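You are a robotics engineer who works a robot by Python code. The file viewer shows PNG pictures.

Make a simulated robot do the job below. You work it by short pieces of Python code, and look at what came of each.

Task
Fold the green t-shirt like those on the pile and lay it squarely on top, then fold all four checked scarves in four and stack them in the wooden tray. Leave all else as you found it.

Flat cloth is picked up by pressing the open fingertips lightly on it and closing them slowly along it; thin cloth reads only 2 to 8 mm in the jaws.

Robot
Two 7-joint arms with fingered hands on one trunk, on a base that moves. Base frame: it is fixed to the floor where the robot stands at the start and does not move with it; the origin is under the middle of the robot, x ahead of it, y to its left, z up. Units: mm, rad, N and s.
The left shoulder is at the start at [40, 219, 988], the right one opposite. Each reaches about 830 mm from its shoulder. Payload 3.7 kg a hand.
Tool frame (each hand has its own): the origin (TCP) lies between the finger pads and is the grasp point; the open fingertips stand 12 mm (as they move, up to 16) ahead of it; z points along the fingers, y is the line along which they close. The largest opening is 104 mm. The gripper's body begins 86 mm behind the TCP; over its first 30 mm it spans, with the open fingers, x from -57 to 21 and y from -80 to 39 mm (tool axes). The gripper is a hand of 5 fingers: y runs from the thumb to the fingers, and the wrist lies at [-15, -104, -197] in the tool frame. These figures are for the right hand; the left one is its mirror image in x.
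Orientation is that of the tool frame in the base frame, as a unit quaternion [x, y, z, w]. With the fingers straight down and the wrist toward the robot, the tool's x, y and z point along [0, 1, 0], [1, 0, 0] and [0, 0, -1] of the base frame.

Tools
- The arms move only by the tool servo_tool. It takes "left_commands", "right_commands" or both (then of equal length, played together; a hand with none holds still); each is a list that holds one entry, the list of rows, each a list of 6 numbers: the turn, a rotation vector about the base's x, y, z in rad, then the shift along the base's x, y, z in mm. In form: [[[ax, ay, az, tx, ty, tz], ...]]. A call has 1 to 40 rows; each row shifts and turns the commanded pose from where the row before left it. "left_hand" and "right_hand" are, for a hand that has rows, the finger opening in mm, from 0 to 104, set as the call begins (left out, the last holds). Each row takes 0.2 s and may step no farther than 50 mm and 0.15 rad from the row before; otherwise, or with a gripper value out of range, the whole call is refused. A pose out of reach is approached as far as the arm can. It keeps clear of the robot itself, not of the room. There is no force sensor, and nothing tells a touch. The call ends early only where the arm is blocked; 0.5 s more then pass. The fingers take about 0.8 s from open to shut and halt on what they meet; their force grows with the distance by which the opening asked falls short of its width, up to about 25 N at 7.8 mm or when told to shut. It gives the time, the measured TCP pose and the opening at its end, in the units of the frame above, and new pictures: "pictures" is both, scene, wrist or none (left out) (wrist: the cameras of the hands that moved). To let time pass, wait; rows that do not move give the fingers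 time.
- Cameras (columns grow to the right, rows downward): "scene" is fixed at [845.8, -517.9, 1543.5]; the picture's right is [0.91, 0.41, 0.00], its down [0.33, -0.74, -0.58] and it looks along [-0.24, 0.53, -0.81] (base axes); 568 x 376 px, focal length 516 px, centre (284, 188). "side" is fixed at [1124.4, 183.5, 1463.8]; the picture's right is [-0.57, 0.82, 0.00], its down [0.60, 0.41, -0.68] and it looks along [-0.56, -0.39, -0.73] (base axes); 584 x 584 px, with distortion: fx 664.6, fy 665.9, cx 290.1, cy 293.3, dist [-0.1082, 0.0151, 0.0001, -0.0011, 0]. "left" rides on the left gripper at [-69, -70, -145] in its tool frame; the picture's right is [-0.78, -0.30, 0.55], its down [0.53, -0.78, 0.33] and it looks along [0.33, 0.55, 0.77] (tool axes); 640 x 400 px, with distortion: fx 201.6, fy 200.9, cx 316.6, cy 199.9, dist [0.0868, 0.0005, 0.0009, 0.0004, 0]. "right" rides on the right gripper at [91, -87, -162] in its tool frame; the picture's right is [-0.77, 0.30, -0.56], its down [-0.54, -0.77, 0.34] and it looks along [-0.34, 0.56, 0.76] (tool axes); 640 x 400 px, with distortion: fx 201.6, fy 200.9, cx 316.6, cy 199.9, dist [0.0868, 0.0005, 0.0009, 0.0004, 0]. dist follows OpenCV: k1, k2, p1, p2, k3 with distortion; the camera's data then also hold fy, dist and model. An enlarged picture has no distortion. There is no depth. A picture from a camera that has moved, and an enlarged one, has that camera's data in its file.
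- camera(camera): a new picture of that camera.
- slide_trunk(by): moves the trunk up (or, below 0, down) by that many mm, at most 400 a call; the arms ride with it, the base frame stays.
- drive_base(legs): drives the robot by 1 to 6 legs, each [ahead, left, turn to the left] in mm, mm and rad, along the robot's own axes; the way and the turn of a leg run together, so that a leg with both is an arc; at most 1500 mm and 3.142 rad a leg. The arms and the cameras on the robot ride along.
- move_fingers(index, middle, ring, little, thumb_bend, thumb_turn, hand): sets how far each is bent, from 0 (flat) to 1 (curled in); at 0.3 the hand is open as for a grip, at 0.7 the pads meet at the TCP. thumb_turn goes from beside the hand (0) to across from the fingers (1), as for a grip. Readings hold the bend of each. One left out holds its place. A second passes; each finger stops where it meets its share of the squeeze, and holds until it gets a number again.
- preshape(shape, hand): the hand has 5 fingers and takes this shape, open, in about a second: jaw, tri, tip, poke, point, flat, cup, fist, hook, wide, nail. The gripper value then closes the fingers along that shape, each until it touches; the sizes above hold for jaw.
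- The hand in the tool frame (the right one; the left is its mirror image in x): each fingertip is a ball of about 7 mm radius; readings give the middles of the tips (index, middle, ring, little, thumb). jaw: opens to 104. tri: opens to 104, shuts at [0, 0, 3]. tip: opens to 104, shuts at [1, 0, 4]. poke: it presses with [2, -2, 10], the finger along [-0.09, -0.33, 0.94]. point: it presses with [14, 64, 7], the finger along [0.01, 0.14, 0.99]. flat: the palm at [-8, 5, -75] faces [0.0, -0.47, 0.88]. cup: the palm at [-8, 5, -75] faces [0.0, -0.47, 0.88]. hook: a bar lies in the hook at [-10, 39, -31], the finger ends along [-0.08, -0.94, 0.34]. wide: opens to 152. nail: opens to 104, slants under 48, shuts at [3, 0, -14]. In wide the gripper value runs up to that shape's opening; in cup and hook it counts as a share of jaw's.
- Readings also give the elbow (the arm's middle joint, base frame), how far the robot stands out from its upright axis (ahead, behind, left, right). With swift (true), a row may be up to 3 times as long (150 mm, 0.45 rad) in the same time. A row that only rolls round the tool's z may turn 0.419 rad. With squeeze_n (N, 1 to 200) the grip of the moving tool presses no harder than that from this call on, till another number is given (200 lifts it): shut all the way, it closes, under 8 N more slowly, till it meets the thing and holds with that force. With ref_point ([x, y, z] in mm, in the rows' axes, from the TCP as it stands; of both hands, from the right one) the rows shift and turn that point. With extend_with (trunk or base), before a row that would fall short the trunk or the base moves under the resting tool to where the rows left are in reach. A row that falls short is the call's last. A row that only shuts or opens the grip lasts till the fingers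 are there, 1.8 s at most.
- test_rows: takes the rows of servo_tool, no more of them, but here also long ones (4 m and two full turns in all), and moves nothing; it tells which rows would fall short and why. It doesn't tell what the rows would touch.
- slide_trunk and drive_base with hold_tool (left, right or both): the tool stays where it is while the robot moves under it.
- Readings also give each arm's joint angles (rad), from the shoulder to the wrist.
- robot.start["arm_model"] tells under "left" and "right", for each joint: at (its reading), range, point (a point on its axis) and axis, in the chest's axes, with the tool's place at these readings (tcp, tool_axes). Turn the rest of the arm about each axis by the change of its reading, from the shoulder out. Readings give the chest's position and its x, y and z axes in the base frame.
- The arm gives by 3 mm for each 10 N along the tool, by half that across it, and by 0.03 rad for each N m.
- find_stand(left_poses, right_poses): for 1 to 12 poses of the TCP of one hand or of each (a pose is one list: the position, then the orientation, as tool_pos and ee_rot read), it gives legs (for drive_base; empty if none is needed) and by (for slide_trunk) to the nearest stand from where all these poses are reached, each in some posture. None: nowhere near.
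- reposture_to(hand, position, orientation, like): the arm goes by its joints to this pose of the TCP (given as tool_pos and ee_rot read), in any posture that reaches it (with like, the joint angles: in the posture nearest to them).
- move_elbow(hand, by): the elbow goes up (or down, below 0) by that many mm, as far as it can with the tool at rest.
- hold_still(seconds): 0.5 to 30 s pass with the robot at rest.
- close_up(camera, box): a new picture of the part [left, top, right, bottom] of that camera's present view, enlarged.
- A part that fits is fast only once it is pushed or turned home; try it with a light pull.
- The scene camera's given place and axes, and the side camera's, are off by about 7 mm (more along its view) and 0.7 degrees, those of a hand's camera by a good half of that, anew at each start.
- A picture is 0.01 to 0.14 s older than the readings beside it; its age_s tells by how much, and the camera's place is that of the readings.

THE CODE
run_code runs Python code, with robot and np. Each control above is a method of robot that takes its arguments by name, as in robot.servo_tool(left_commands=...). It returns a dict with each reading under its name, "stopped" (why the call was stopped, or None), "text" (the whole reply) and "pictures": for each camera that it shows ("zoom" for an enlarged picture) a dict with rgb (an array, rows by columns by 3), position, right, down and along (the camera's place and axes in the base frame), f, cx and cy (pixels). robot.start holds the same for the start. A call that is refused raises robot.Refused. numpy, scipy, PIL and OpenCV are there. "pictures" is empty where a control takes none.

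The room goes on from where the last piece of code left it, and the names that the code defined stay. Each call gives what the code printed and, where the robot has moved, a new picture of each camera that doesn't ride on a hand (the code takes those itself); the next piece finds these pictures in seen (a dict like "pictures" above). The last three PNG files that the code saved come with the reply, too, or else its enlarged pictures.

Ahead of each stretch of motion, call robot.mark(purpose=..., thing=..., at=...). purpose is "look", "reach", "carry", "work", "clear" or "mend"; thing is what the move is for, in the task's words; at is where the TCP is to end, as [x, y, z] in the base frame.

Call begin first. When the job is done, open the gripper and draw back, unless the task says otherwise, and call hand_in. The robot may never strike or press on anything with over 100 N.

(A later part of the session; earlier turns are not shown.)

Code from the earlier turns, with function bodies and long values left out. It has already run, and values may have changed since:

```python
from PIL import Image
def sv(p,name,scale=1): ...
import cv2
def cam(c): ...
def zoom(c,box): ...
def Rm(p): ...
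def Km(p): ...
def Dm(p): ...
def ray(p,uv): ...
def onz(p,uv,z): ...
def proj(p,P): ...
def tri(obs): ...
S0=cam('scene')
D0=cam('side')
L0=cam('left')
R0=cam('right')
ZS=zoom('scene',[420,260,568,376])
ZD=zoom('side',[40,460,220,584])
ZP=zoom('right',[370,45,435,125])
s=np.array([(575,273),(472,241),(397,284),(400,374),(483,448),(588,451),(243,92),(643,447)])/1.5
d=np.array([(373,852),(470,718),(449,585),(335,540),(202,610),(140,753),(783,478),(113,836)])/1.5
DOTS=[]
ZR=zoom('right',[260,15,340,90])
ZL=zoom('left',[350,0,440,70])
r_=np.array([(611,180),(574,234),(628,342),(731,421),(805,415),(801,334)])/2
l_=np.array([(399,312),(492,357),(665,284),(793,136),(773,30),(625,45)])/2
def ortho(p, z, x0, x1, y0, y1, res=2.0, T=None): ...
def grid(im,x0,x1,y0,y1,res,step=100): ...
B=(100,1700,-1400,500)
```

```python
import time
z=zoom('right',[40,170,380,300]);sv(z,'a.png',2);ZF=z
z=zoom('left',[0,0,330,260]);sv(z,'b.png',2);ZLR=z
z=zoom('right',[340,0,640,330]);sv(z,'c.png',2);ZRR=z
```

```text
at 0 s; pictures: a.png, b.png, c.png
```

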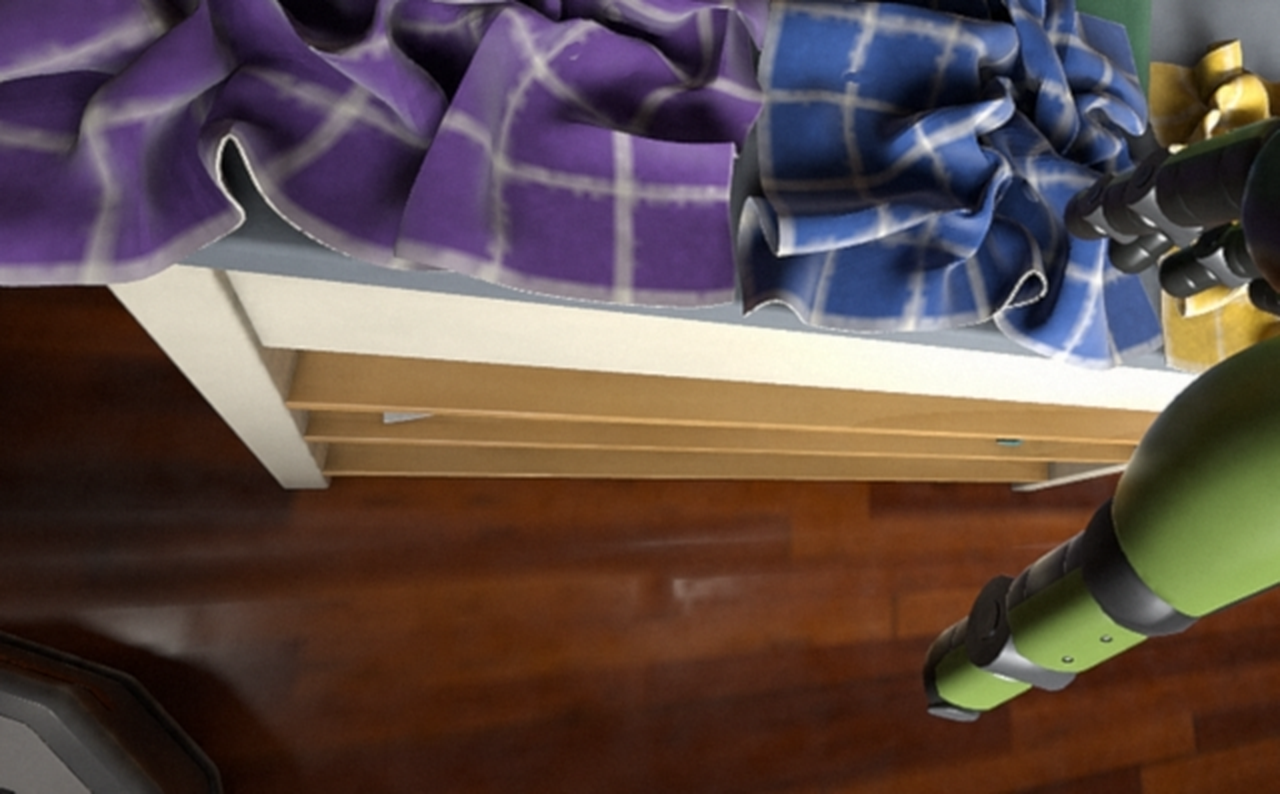

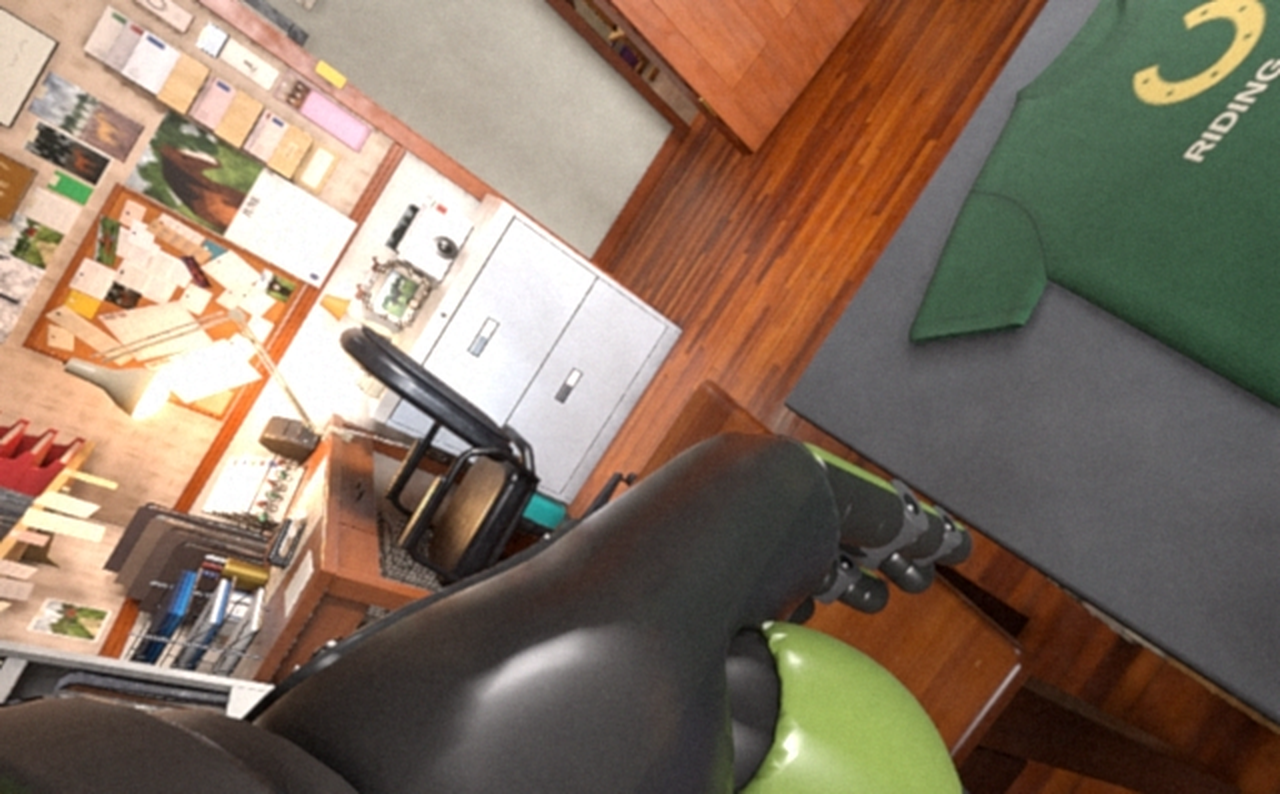

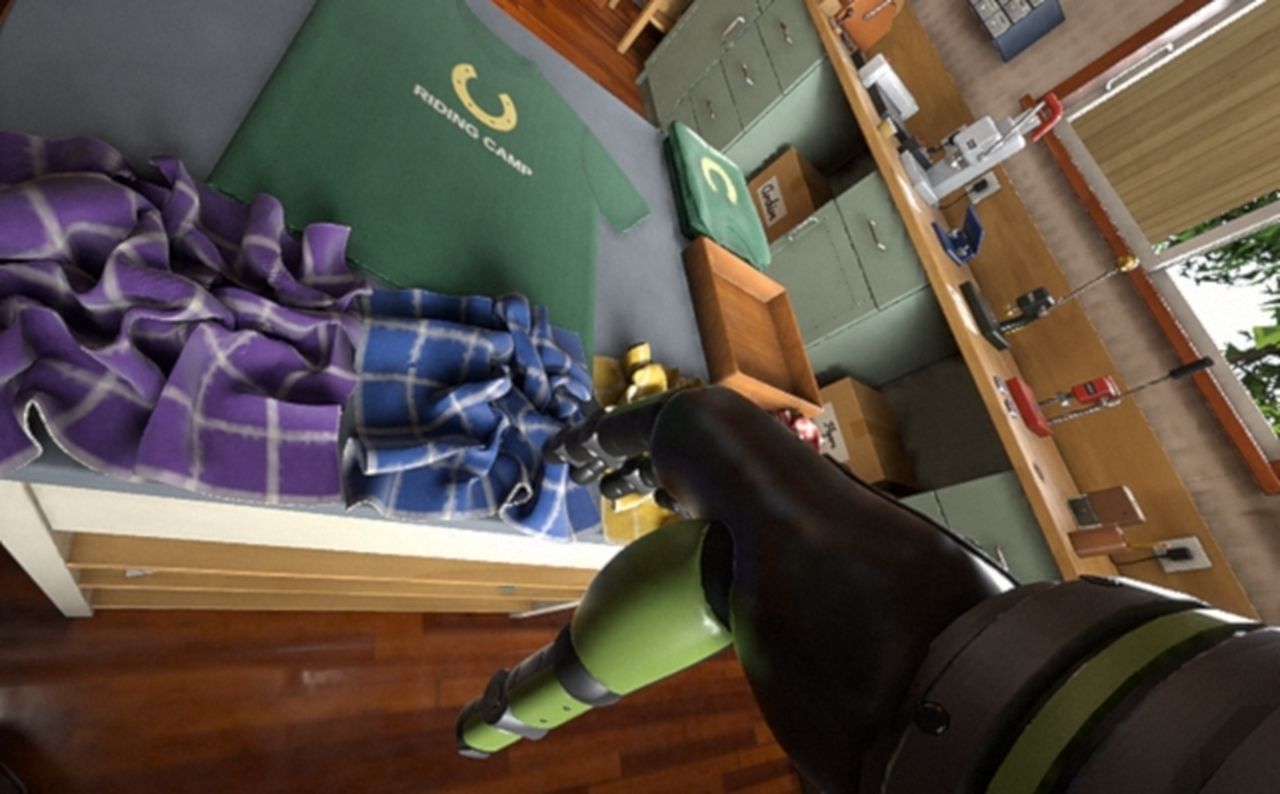

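```python
# table edges
print('scene left edge',onz(S0,np.array([(720,377),(1404,369)])/2.5,773).round())
print('side left edge',onz(D0,np.array([(914,740),(917,1160),(914,560)])/2,773).round())
print('left far corner',onz(ZLR,np.array([(788,404),(1050,0),(1280,735)])/2,773).round())
print('front edge',onz(ZF,np.array([(190,265),(480,291),(1200,371)])/2,773).round())
print('legs',onz(ZF,np.array([(284,489),(329,487),(1013,490)])/2,0).round())
TH=np.radians(24.3)
def mkT(th,o):
    c,s=np.cos(th),np.sin(th);R=np.array([[c,-s,0],[s,c,0],[0,0,1]]);o=np.array([o[0],o[1],0.])
    return (lambda P:np.array(P,float)@R.T+o),(lambda P:(np.array(P,float)-o)@R)
t2b,b2t=mkT(TH,(0,0))
B=(-1200,3200,-2600,2200)
res=5
ims=[ortho(p,0,*B,res=res,T=t2b) for p in (R0,L0,D0,S0)]
Image.fromarray(grid(np.where(ims[0].sum(2,keepdims=True)>0,ims[0],ims[1]),*B,res,step=400)).save('a.png')
Image.fromarray(grid(np.where(ims[2].sum(2,keepdims=True)>0,ims[2],ims[3]),*B,res,step=400)).save('b.png')
Image.fromarray(grid(ims[1],*B,res,step=400)).save('c.png')
```

```text
scene left edge [[ 592.   70.  773.]
 [1075.  294.  773.]]
side left edge [[580.  70. 773.]
 [826. 190. 773.]
 [430.   1. 773.]]
left far corner [[1063.  295.  773.]
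 [1259. -103.  773.]
 [ 589.   73.  773.]]
front edge [[ 425.  -89.  773.]
 [ 460. -157.  773.]
 [ 614. -484.  773.]]
legs [[ 425.  -36.    0.]
 [ 442.  -66.    0.]
 [ 796. -819.    0.]]
at 0 s; pictures: a.png, b.png, c.png
```

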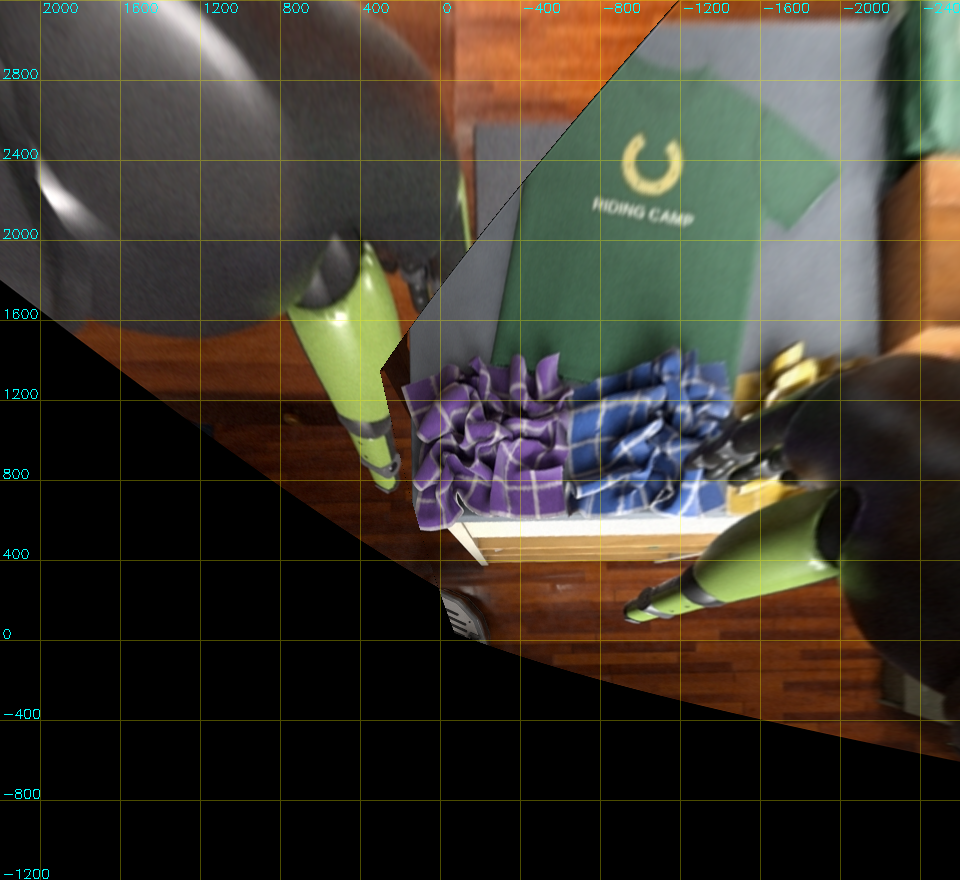

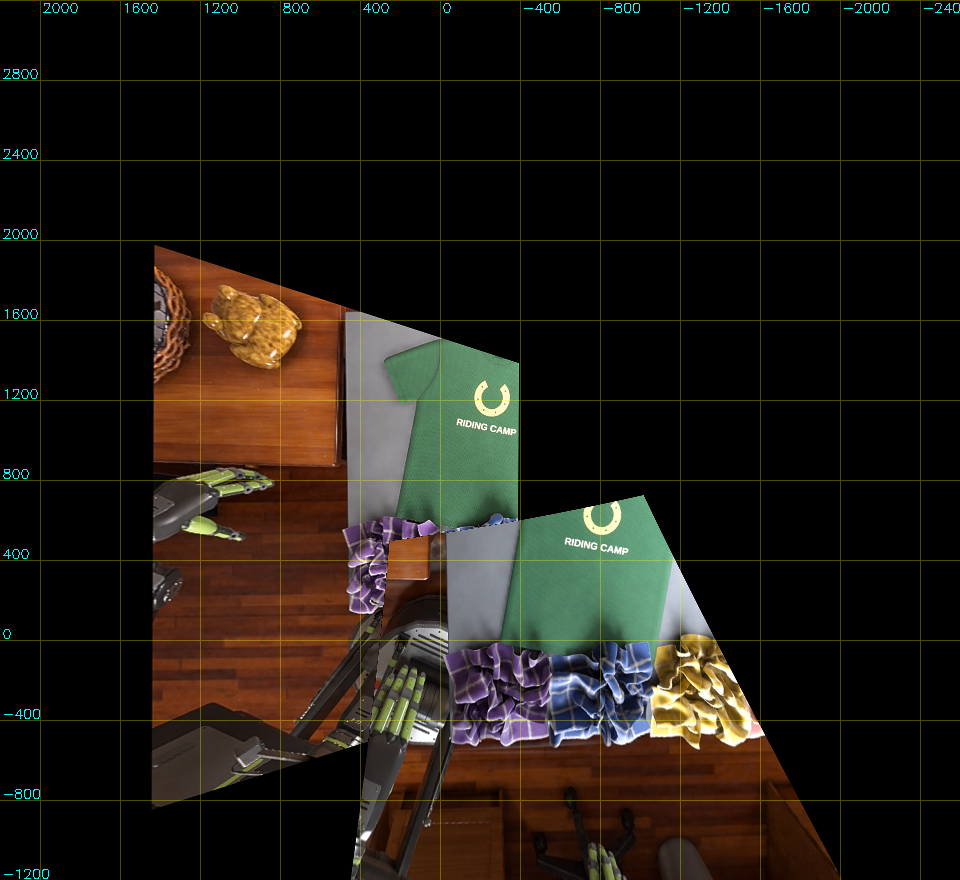

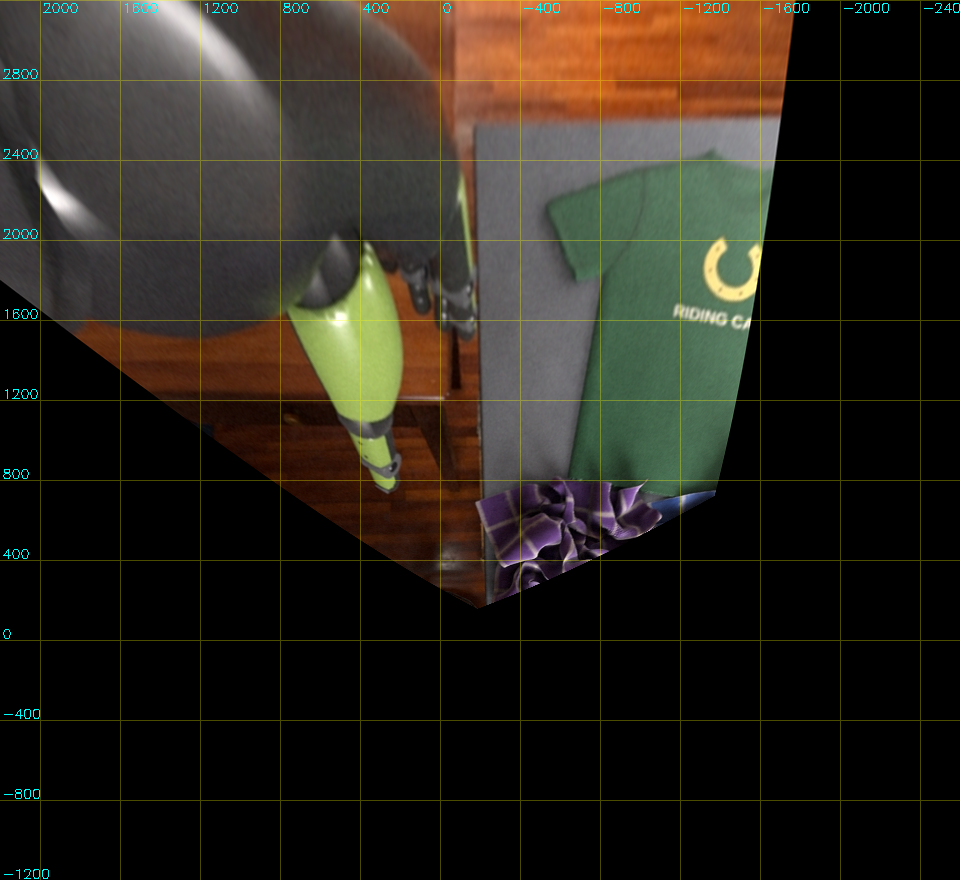

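```python
TH=np.radians(25.2)
t2b,b2t=mkT(TH,(395,-17))
np.set_printoptions(suppress=True,precision=1,linewidth=160)
print('robot',b2t([3.1,1.6,0]))
f=lambda p,uv,z=0,s=2:b2t(onz(p,np.array(uv,float)/s,z)).round()
print('right cam: stool leg, cabinet corner, cabinet foot',f(R0,[(724,48),(738,72),(748,110),(890,715),(945,737),(878,660)]))
print('side cam: stool wheels',f(D0,[(437,332),(575,382),(676,318)]),'bin',f(D0,[(340,274)]),'cab',f(D0,[(768,402),(50,337),(170,180)]))
print('left cam: shelf corner, filing cabinet',f(ZLR,[(750,152),(682,330),(570,503)]))
print('side table corner',[b2t(tri([(S0,np.array((905,352))/2.5),(D0,np.array((992,990))/2),(ZLR,np.array((1020,657))/2)])[0])])
z=zoom('right',[400,280,520,400]);sv(z,'a.png',1.5);Za=z
z=zoom('right',[320,0,480,110]);sv(z,'b.png',2);Zb=z
z=zoom('scene',[0,130,200,340]);sv(z,'c.png',2);Zc=z
```

```text
robot [-346.7  183.7    0. ]
right cam: stool leg, cabinet corner, cabinet foot [[ 3238. -1910.     0.]
 [ 3101. -2027.     0.]
 [ 2759. -2062.     0.]
 [ -691. -2031.     0.]
 [ -814. -2365.     0.]
 [ -525. -2055.     0.]]
side cam: stool wheels [[-1203.  -723.     0.]
 [-1097.  -446.     0.]
 [-1319.  -291.     0.]] bin [[-1359.  -957.     0.]] cab [[-1099.  -104.     0.]
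 [-1079. -1443.    -0.]
 [-1658. -1435.     0.]]
left cam: shelf corner, filing cabinet [[3815. -936.    0.]
 [3319.  -42.    0.]
 [3328.  888.    0.]]
side table corner [array([365.8,  47.2, 747.1])]
at 0 s; pictures: a.png, b.png, c.png
```

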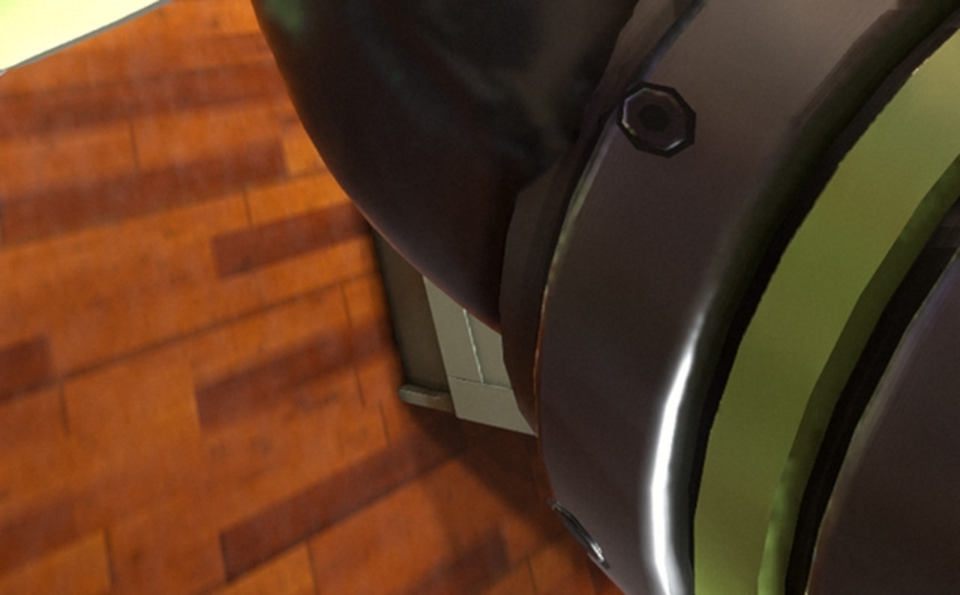

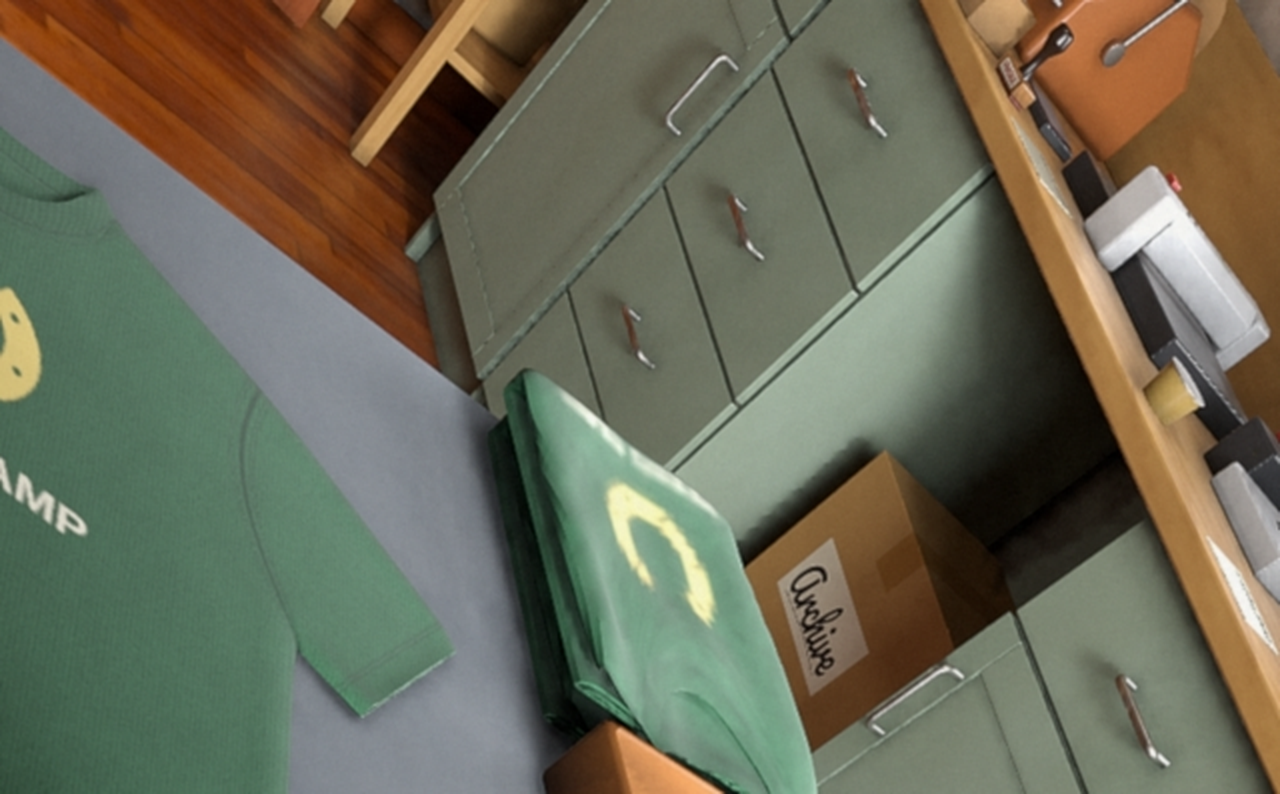

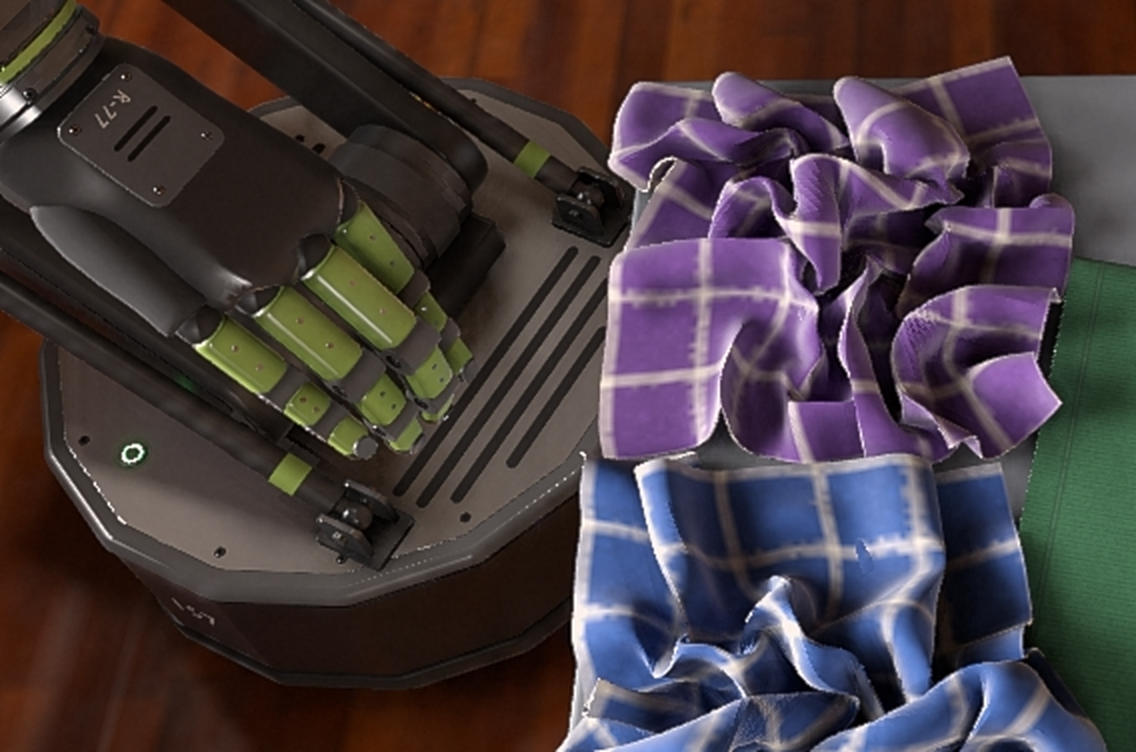

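```python
print(tri([(S0,np.array((408,462))/2.5),(D0,np.array((1092,780))/2)]))
B=(-450,450,-450,450)
ims=[grid(ortho(p,z,*B,res=2),*B,2) for p,z in ((S0,215),(D0,215),(R0,215))]
Image.fromarray(np.hstack(ims)).save('a.png')
from scipy.spatial.transform import Rotation as Ro, Slerp
from scipy.optimize import least_squares
AM=robot.start['arm_model']
def fk(side,q,full=False):
    m=AM[side];R=np.eye(3);t=np.zeros(3);pts=[]
    for i in range(7):
        a=np.array(m['axis'][i]);a/=np.linalg.norm(a);p=np.array(m['point'][i])
        pts.append(R@p+t)
        Ri=Ro.from_rotvec(a*(q[i]-m['at'][i])).as_matrix()
        t=R@(p-Ri@p)+t;R=R@Ri
    P=R@np.array(m['tcp'])+t;A=R@np.array(m['tool_axes']).T
    return (P,A,np.array(pts)) if full else (P,A)
for s in('left','right'):
    print(fk(s,AM[s]['at']))
    P,A,pts=fk(s,[0,0,0,0.035,0,0,0],True);print(pts,P,A,np.linalg.norm(pts[5]-pts[1]))
```

```text
(array([133. , 175.1, 276.9]), [4.5, 4.5])
(array([585.5, 122.6, -39.2]), array([[ 0.,  1., -0.],
       [ 1., -0.,  0.],
       [ 0., -0., -1.]]))
[[  38.6  151.6    0.5]
 [  38.6  220.2    0.4]
 [  38.7  220.1  -94.7]
 [  59.   219.9 -316.8]
 [  42.5  219.7 -411.2]
 [  49.8  219.6 -610.2]
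 [  51.8  219.5 -665.2]] [  22.5  204.3 -831.7] [[-0.   0.8 -0.6]
 [ 1.  -0.  -0. ]
 [-0.  -0.6 -0.8]] 610.6827875181546
(array([ 442.2, -288.6,  -35.3]), array([[ 0.,  1., -0.],
       [ 1., -0.,  0.],
       [ 0., -0., -1.]]))
[[  38.6 -149.6    0.8]
 [  38.6 -218.1    0.9]
 [  38.7 -218.1  -94.3]
 [  59.1 -218.4 -316.3]
 [  42.5 -218.5 -410.7]
 [  49.7 -218.7 -609.6]
 [  51.6 -218.7 -664.5]] [  22.3 -203.8 -831.1] [[ 0.   0.8 -0.6]
 [ 1.  -0.  -0. ]
 [-0.  -0.6 -0.8]] 610.6140193818161
at 0 s; pictures: a.png
```

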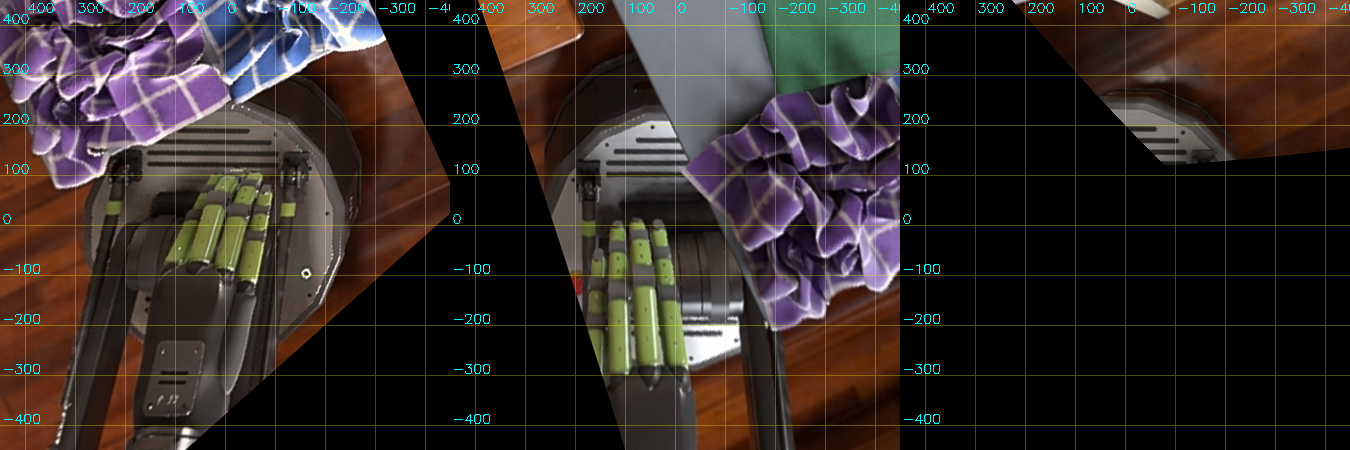

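```python
ST=dict(robot.start)
def upd(r):
    for k,v in r.items():
        if k not in('pictures','text'): ST[k]=v
    if r.get('stopped'): print('STOPPED:',r['stopped'])
    return r
def basepose():
    x,y,h=ST['robot x, y, heading'];p=b2t([x,y,0]);return np.array([p[0],p[1],(np.degrees(h-TH)+90)%360-90])
def leg(A,Bp):
    a=np.radians(A[2]);dth=np.radians(Bp[2]-A[2])
    d=np.array([[np.cos(a),np.sin(a)],[-np.sin(a),np.cos(a)]])@(np.array(Bp[:2],float)-np.array(A[:2],float))
    if abs(dth)>1e-4:
        V=np.array([[np.sin(dth),-(1-np.cos(dth))],[1-np.cos(dth),np.sin(dth)]])/dth
        d=np.linalg.solve(V,d)
    return [float(d[0]),float(d[1]),float(dth)]
def drive(*poses,**kw):
    A=basepose();legs=[]
    for p in poses: legs.append(leg(A,p));A=np.array(p,float)
    r=upd(robot.drive_base(legs=legs,**kw));print('base',basepose(),'t',ST['t']);return r
robot.mark(purpose='reach',thing='green t-shirt',at=t2b([690,-330,950]).tolist())
t0=time.time()
r=drive((-400,-960,0));print(r['text'],time.time()-t0)
L1=cam('left');R1=cam('right');sv(L1,'a.png',2);sv(R1,'b.png',2)
```

```text
base [-407.  -957.5   -1.1] t 6.0
t: 6.0
left_tool_pos: [916.8, -703.1, 945.9]
left_ee_rot: [0.544, 0.839, 0.0, -0.005]
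left_grip_width: 103.5
left_shape: jaw
left_bend: [0.3, 0.3, 0.3, 0.3, 0.3, 0.97]
left_fingertips: [[-6.0, 57.9, 3.2], [10.6, 59.4, 2.9], [27.9, 59.8, -0.1], [42.5, 57.3, -18.4], [0.8, -59.3, 2.2]]
left_joint angles: [1.326, 0.229, -0.578, 1.484, 0.555, -1.946, 0.572]
left_elbow: [630.0, -657.1, 928.9]
right_tool_pos: [955.6, -1136.9, 949.7]
right_ee_rot: [0.544, 0.839, -0.003, -0.005]
right_grip_width: 103.5
right_shape: jaw
right_bend: [0.3, 0.3, 0.3, 0.3, 0.3, 0.97]
right_fingertips: [[5.4, 58.8, 2.9], [-10.9, 58.7, 4.3], [-28.2, 59.0, 0.1], [-43.2, 56.9, -18.8], [-0.1, -58.9, 1.4]]
right_joint angles: [-0.197, 2.231, 0.426, 2.049, 1.766, -0.935, 0.824]
right_elbow: [710.1, -1439.0, 1181.9]
trunk travel left (down, up): [-225.0, 246.0]
robot x, y, heading: [434.4, -1056.7, 0.421]
stands out: [670.0, 430.0, 350.0, 550.0]
chest position: [432.7, -1056.3, 987.5]
chest axes: [[0.9114, 0.4116, -0.0019], [-0.4115, 0.9114, 0.0021], [0.0027, -0.0011, 1.0]] 6.726101636886597
at 6 s; pictures: scene, side, a.png, b.png
```

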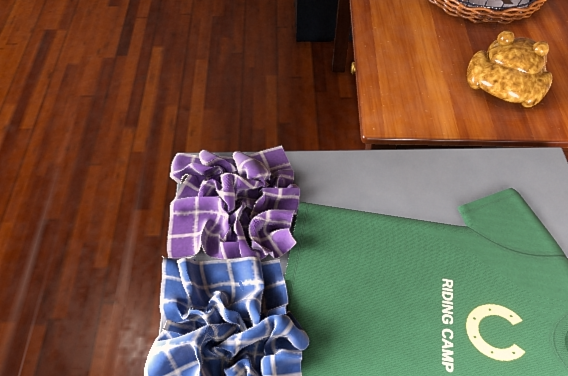

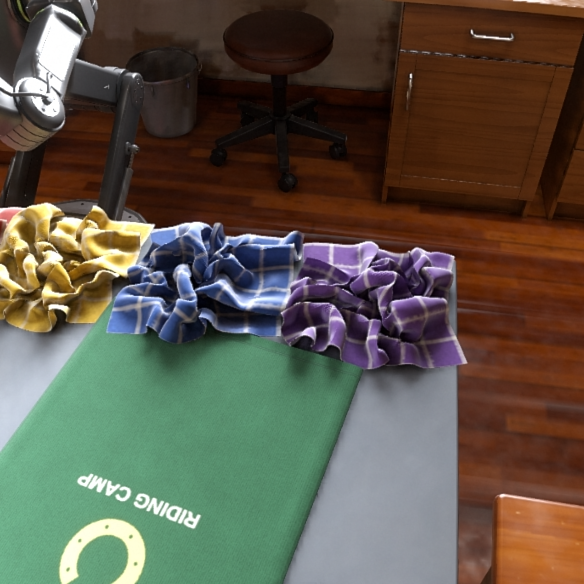

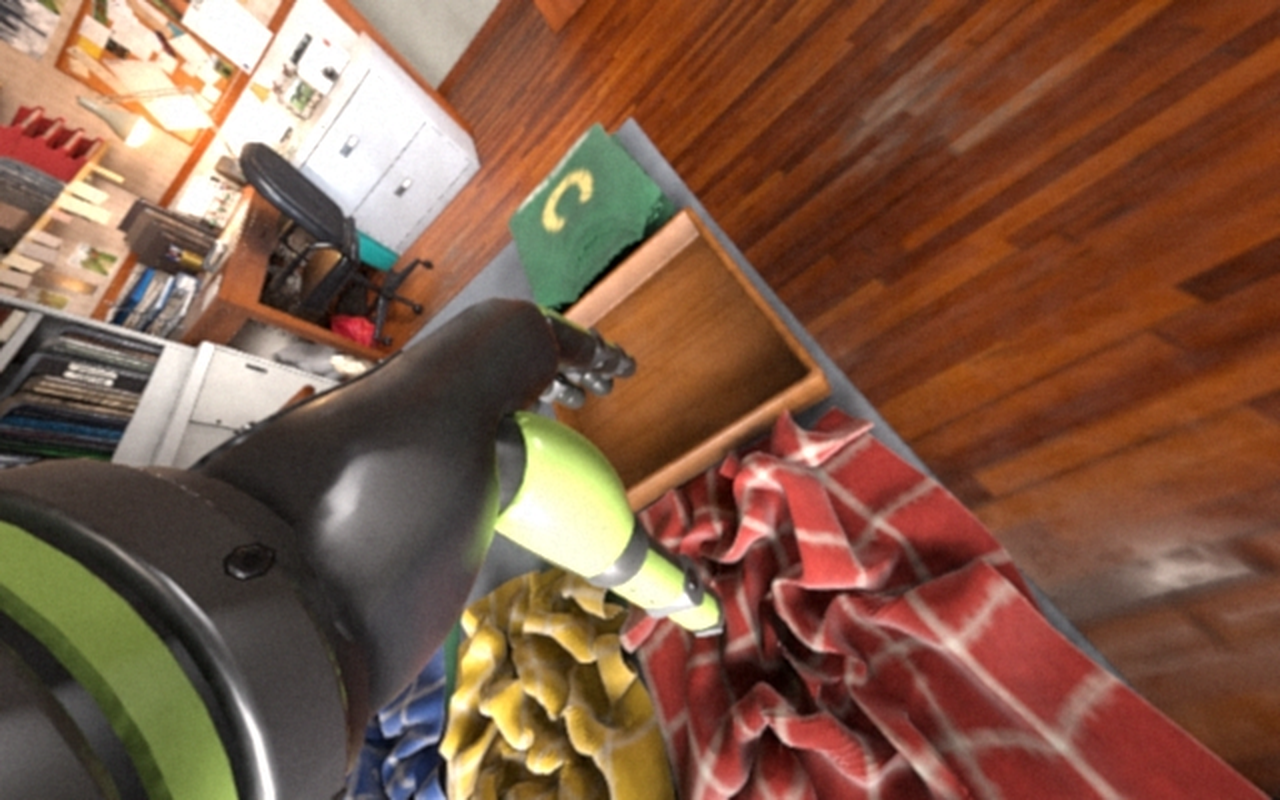

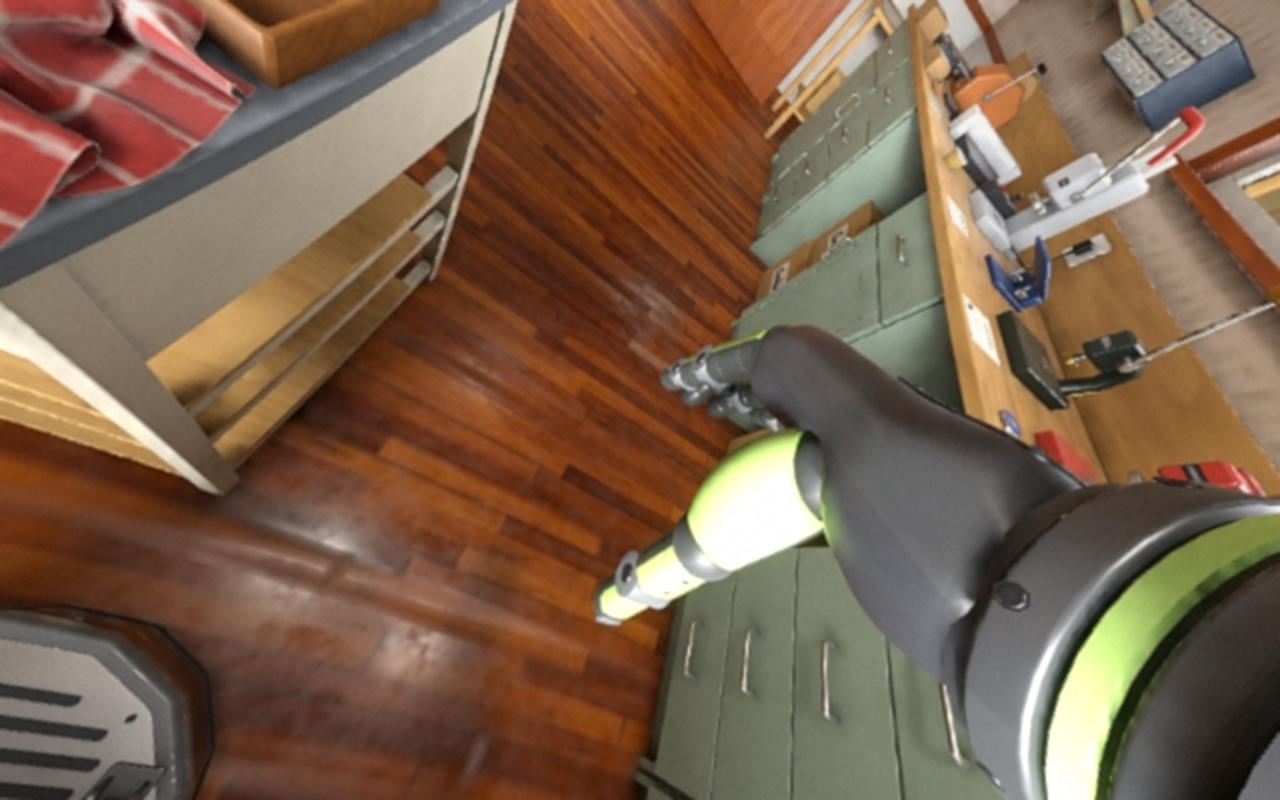

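```python
ZP1=zoom('left',[245,50,355,160]);sv(ZP1,'a.png',2)
print('bench foot',f(R1,[(637,765),(752,247),(735,322)]),'legs',f(R1,[(218,494),(238,481),(432,281)]))
B=(-100,850,-1100,100)
Image.fromarray(grid(ortho(L1,773,*B,res=1,T=t2b),*B,1)).save('b.png')
```

```text
bench foot [[ -180. -2002.     0.]
 [ 2087. -2012.     0.]
 [ 1472. -2016.     0.]] legs [[  32. -920.    0.]
 [  62. -927.    0.]
 [ 699. -930.    0.]]
at 6 s; pictures: a.png, b.png
```

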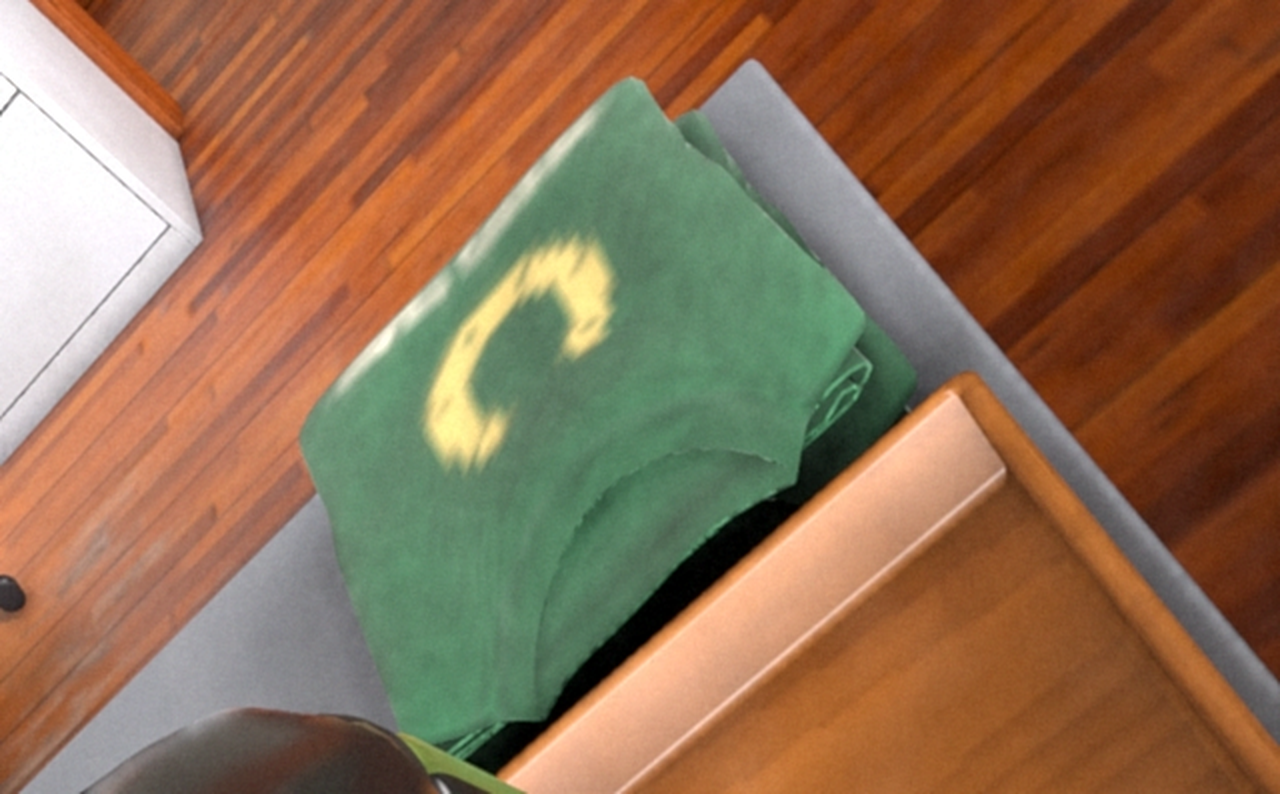

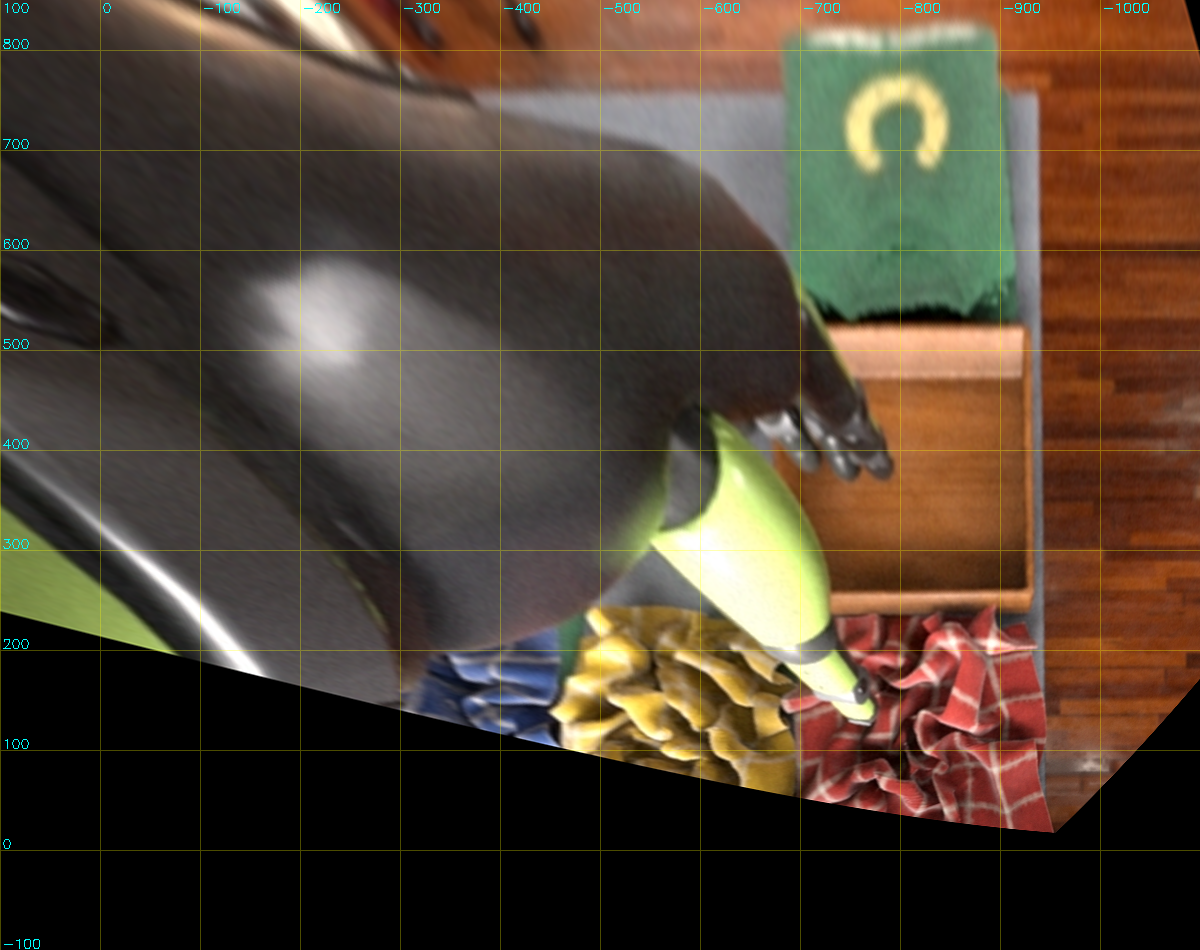

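```python
r=drive((0,-1370,90),(560,-1390,90))
L2=cam('left');R2=cam('right');sv(L2,'a.png',2);sv(R2,'b.png',2)
```

```text
base [  545.2 -1394.2    89.3] t 13.3
at 13 s; pictures: scene, side, a.png, b.png
```

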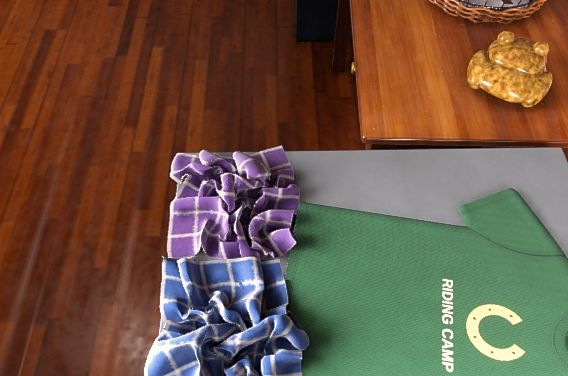

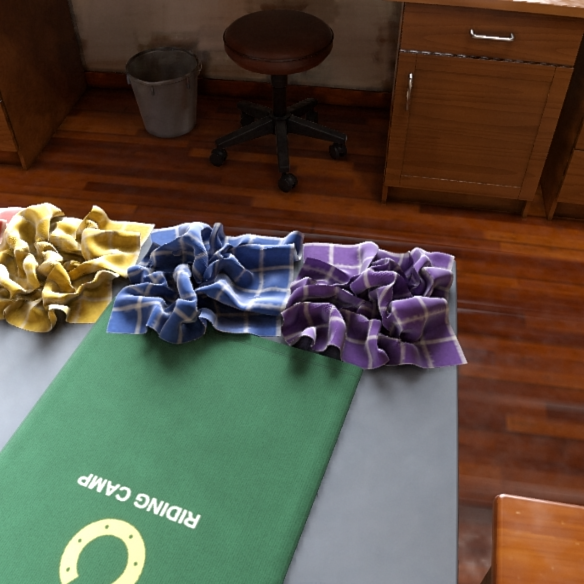

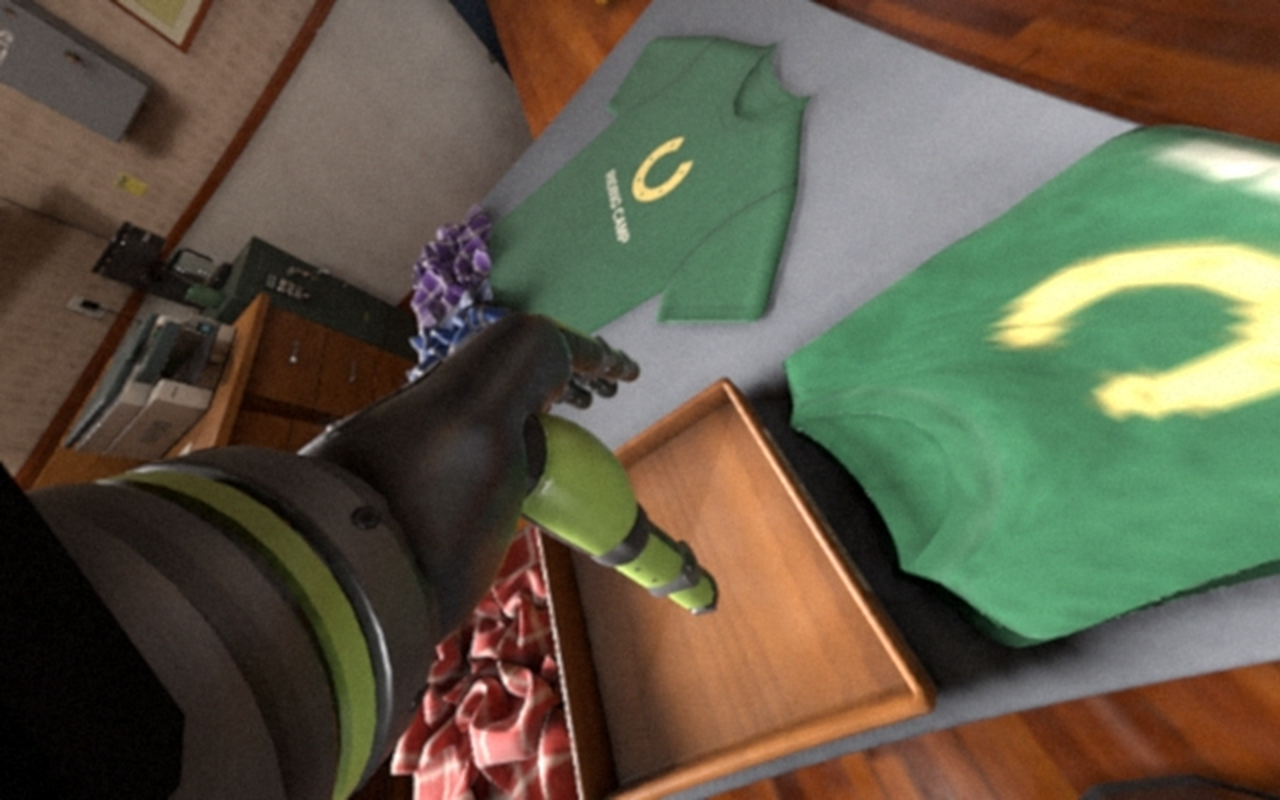

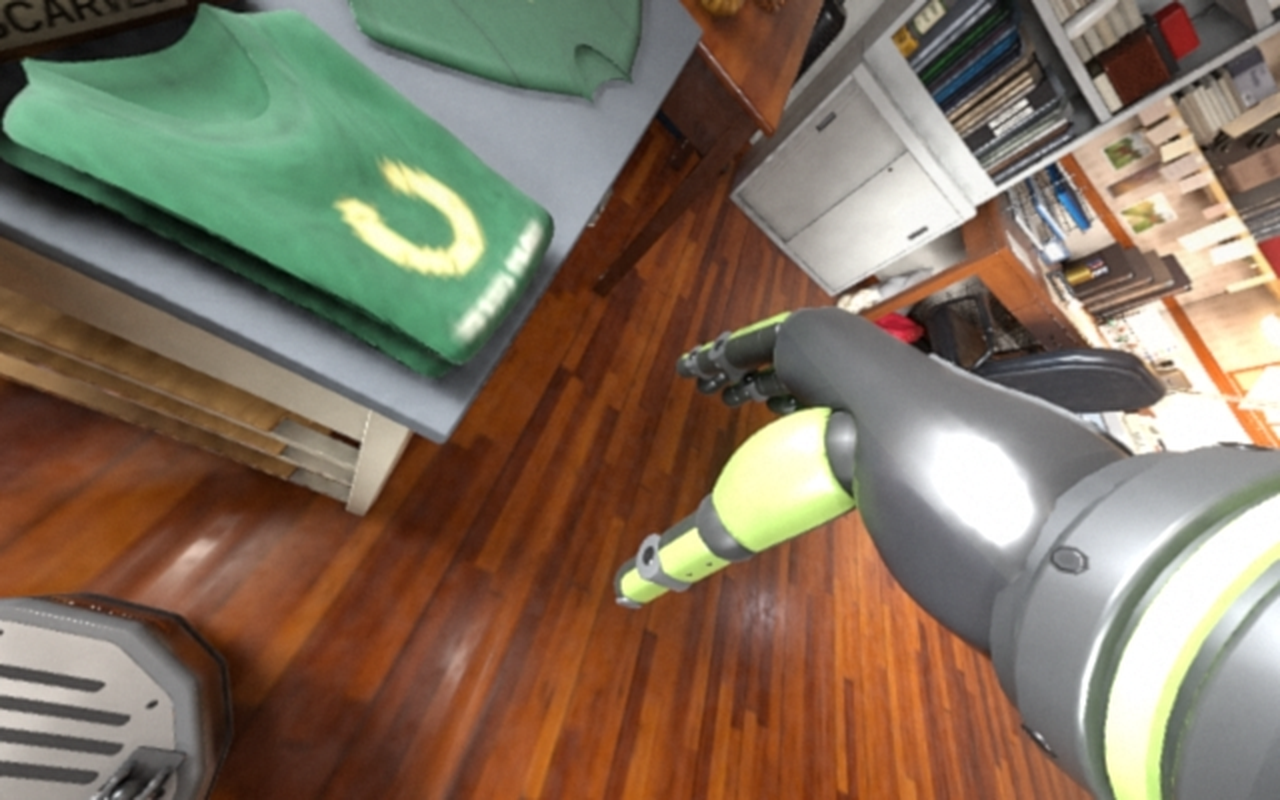

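```python
L2b=cam('left');R2b=cam('right')
def tool(s):
    return np.array(ST[s+'_tool_pos'],float),Ro.from_quat(ST[s+'_ee_rot']).as_matrix()
np.set_printoptions(precision=3)
for s,ps in(('left',(L2,L2b)),('right',(R2,R2b))):
    P,A=tool(s)
    for p in ps: print(s,(p['position']-P)@A,(Rm(p)@A).ravel(),p['age_s'])
np.set_printoptions(precision=1)
Image.fromarray(np.vstack([np.hstack([p['rgb'][130:350,280:500] for p in (R0,R1,R2,R2b)]),np.hstack([p['rgb'][130:350,180:400] for p in (L0,L1,L2,L2b)])])).resize((1760,880)).save('a.png')
```

```text
left [ -73.536  -81.353 -161.956] [-0.778 -0.291  0.556  0.534 -0.774  0.341  0.331  0.562  0.758] 0.053
left [ -73.536  -81.353 -161.956] [-0.778 -0.291  0.556  0.534 -0.774  0.341  0.331  0.562  0.758] 0.053
right [  94.259  -96.157 -154.825] [-0.775  0.303 -0.554 -0.54  -0.774  0.332 -0.329  0.556  0.763] 0.028
right [  94.259  -96.157 -154.825] [-0.775  0.303 -0.554 -0.54  -0.774  0.332 -0.329  0.556  0.763] 0.028
at 13 s; pictures: a.png
```

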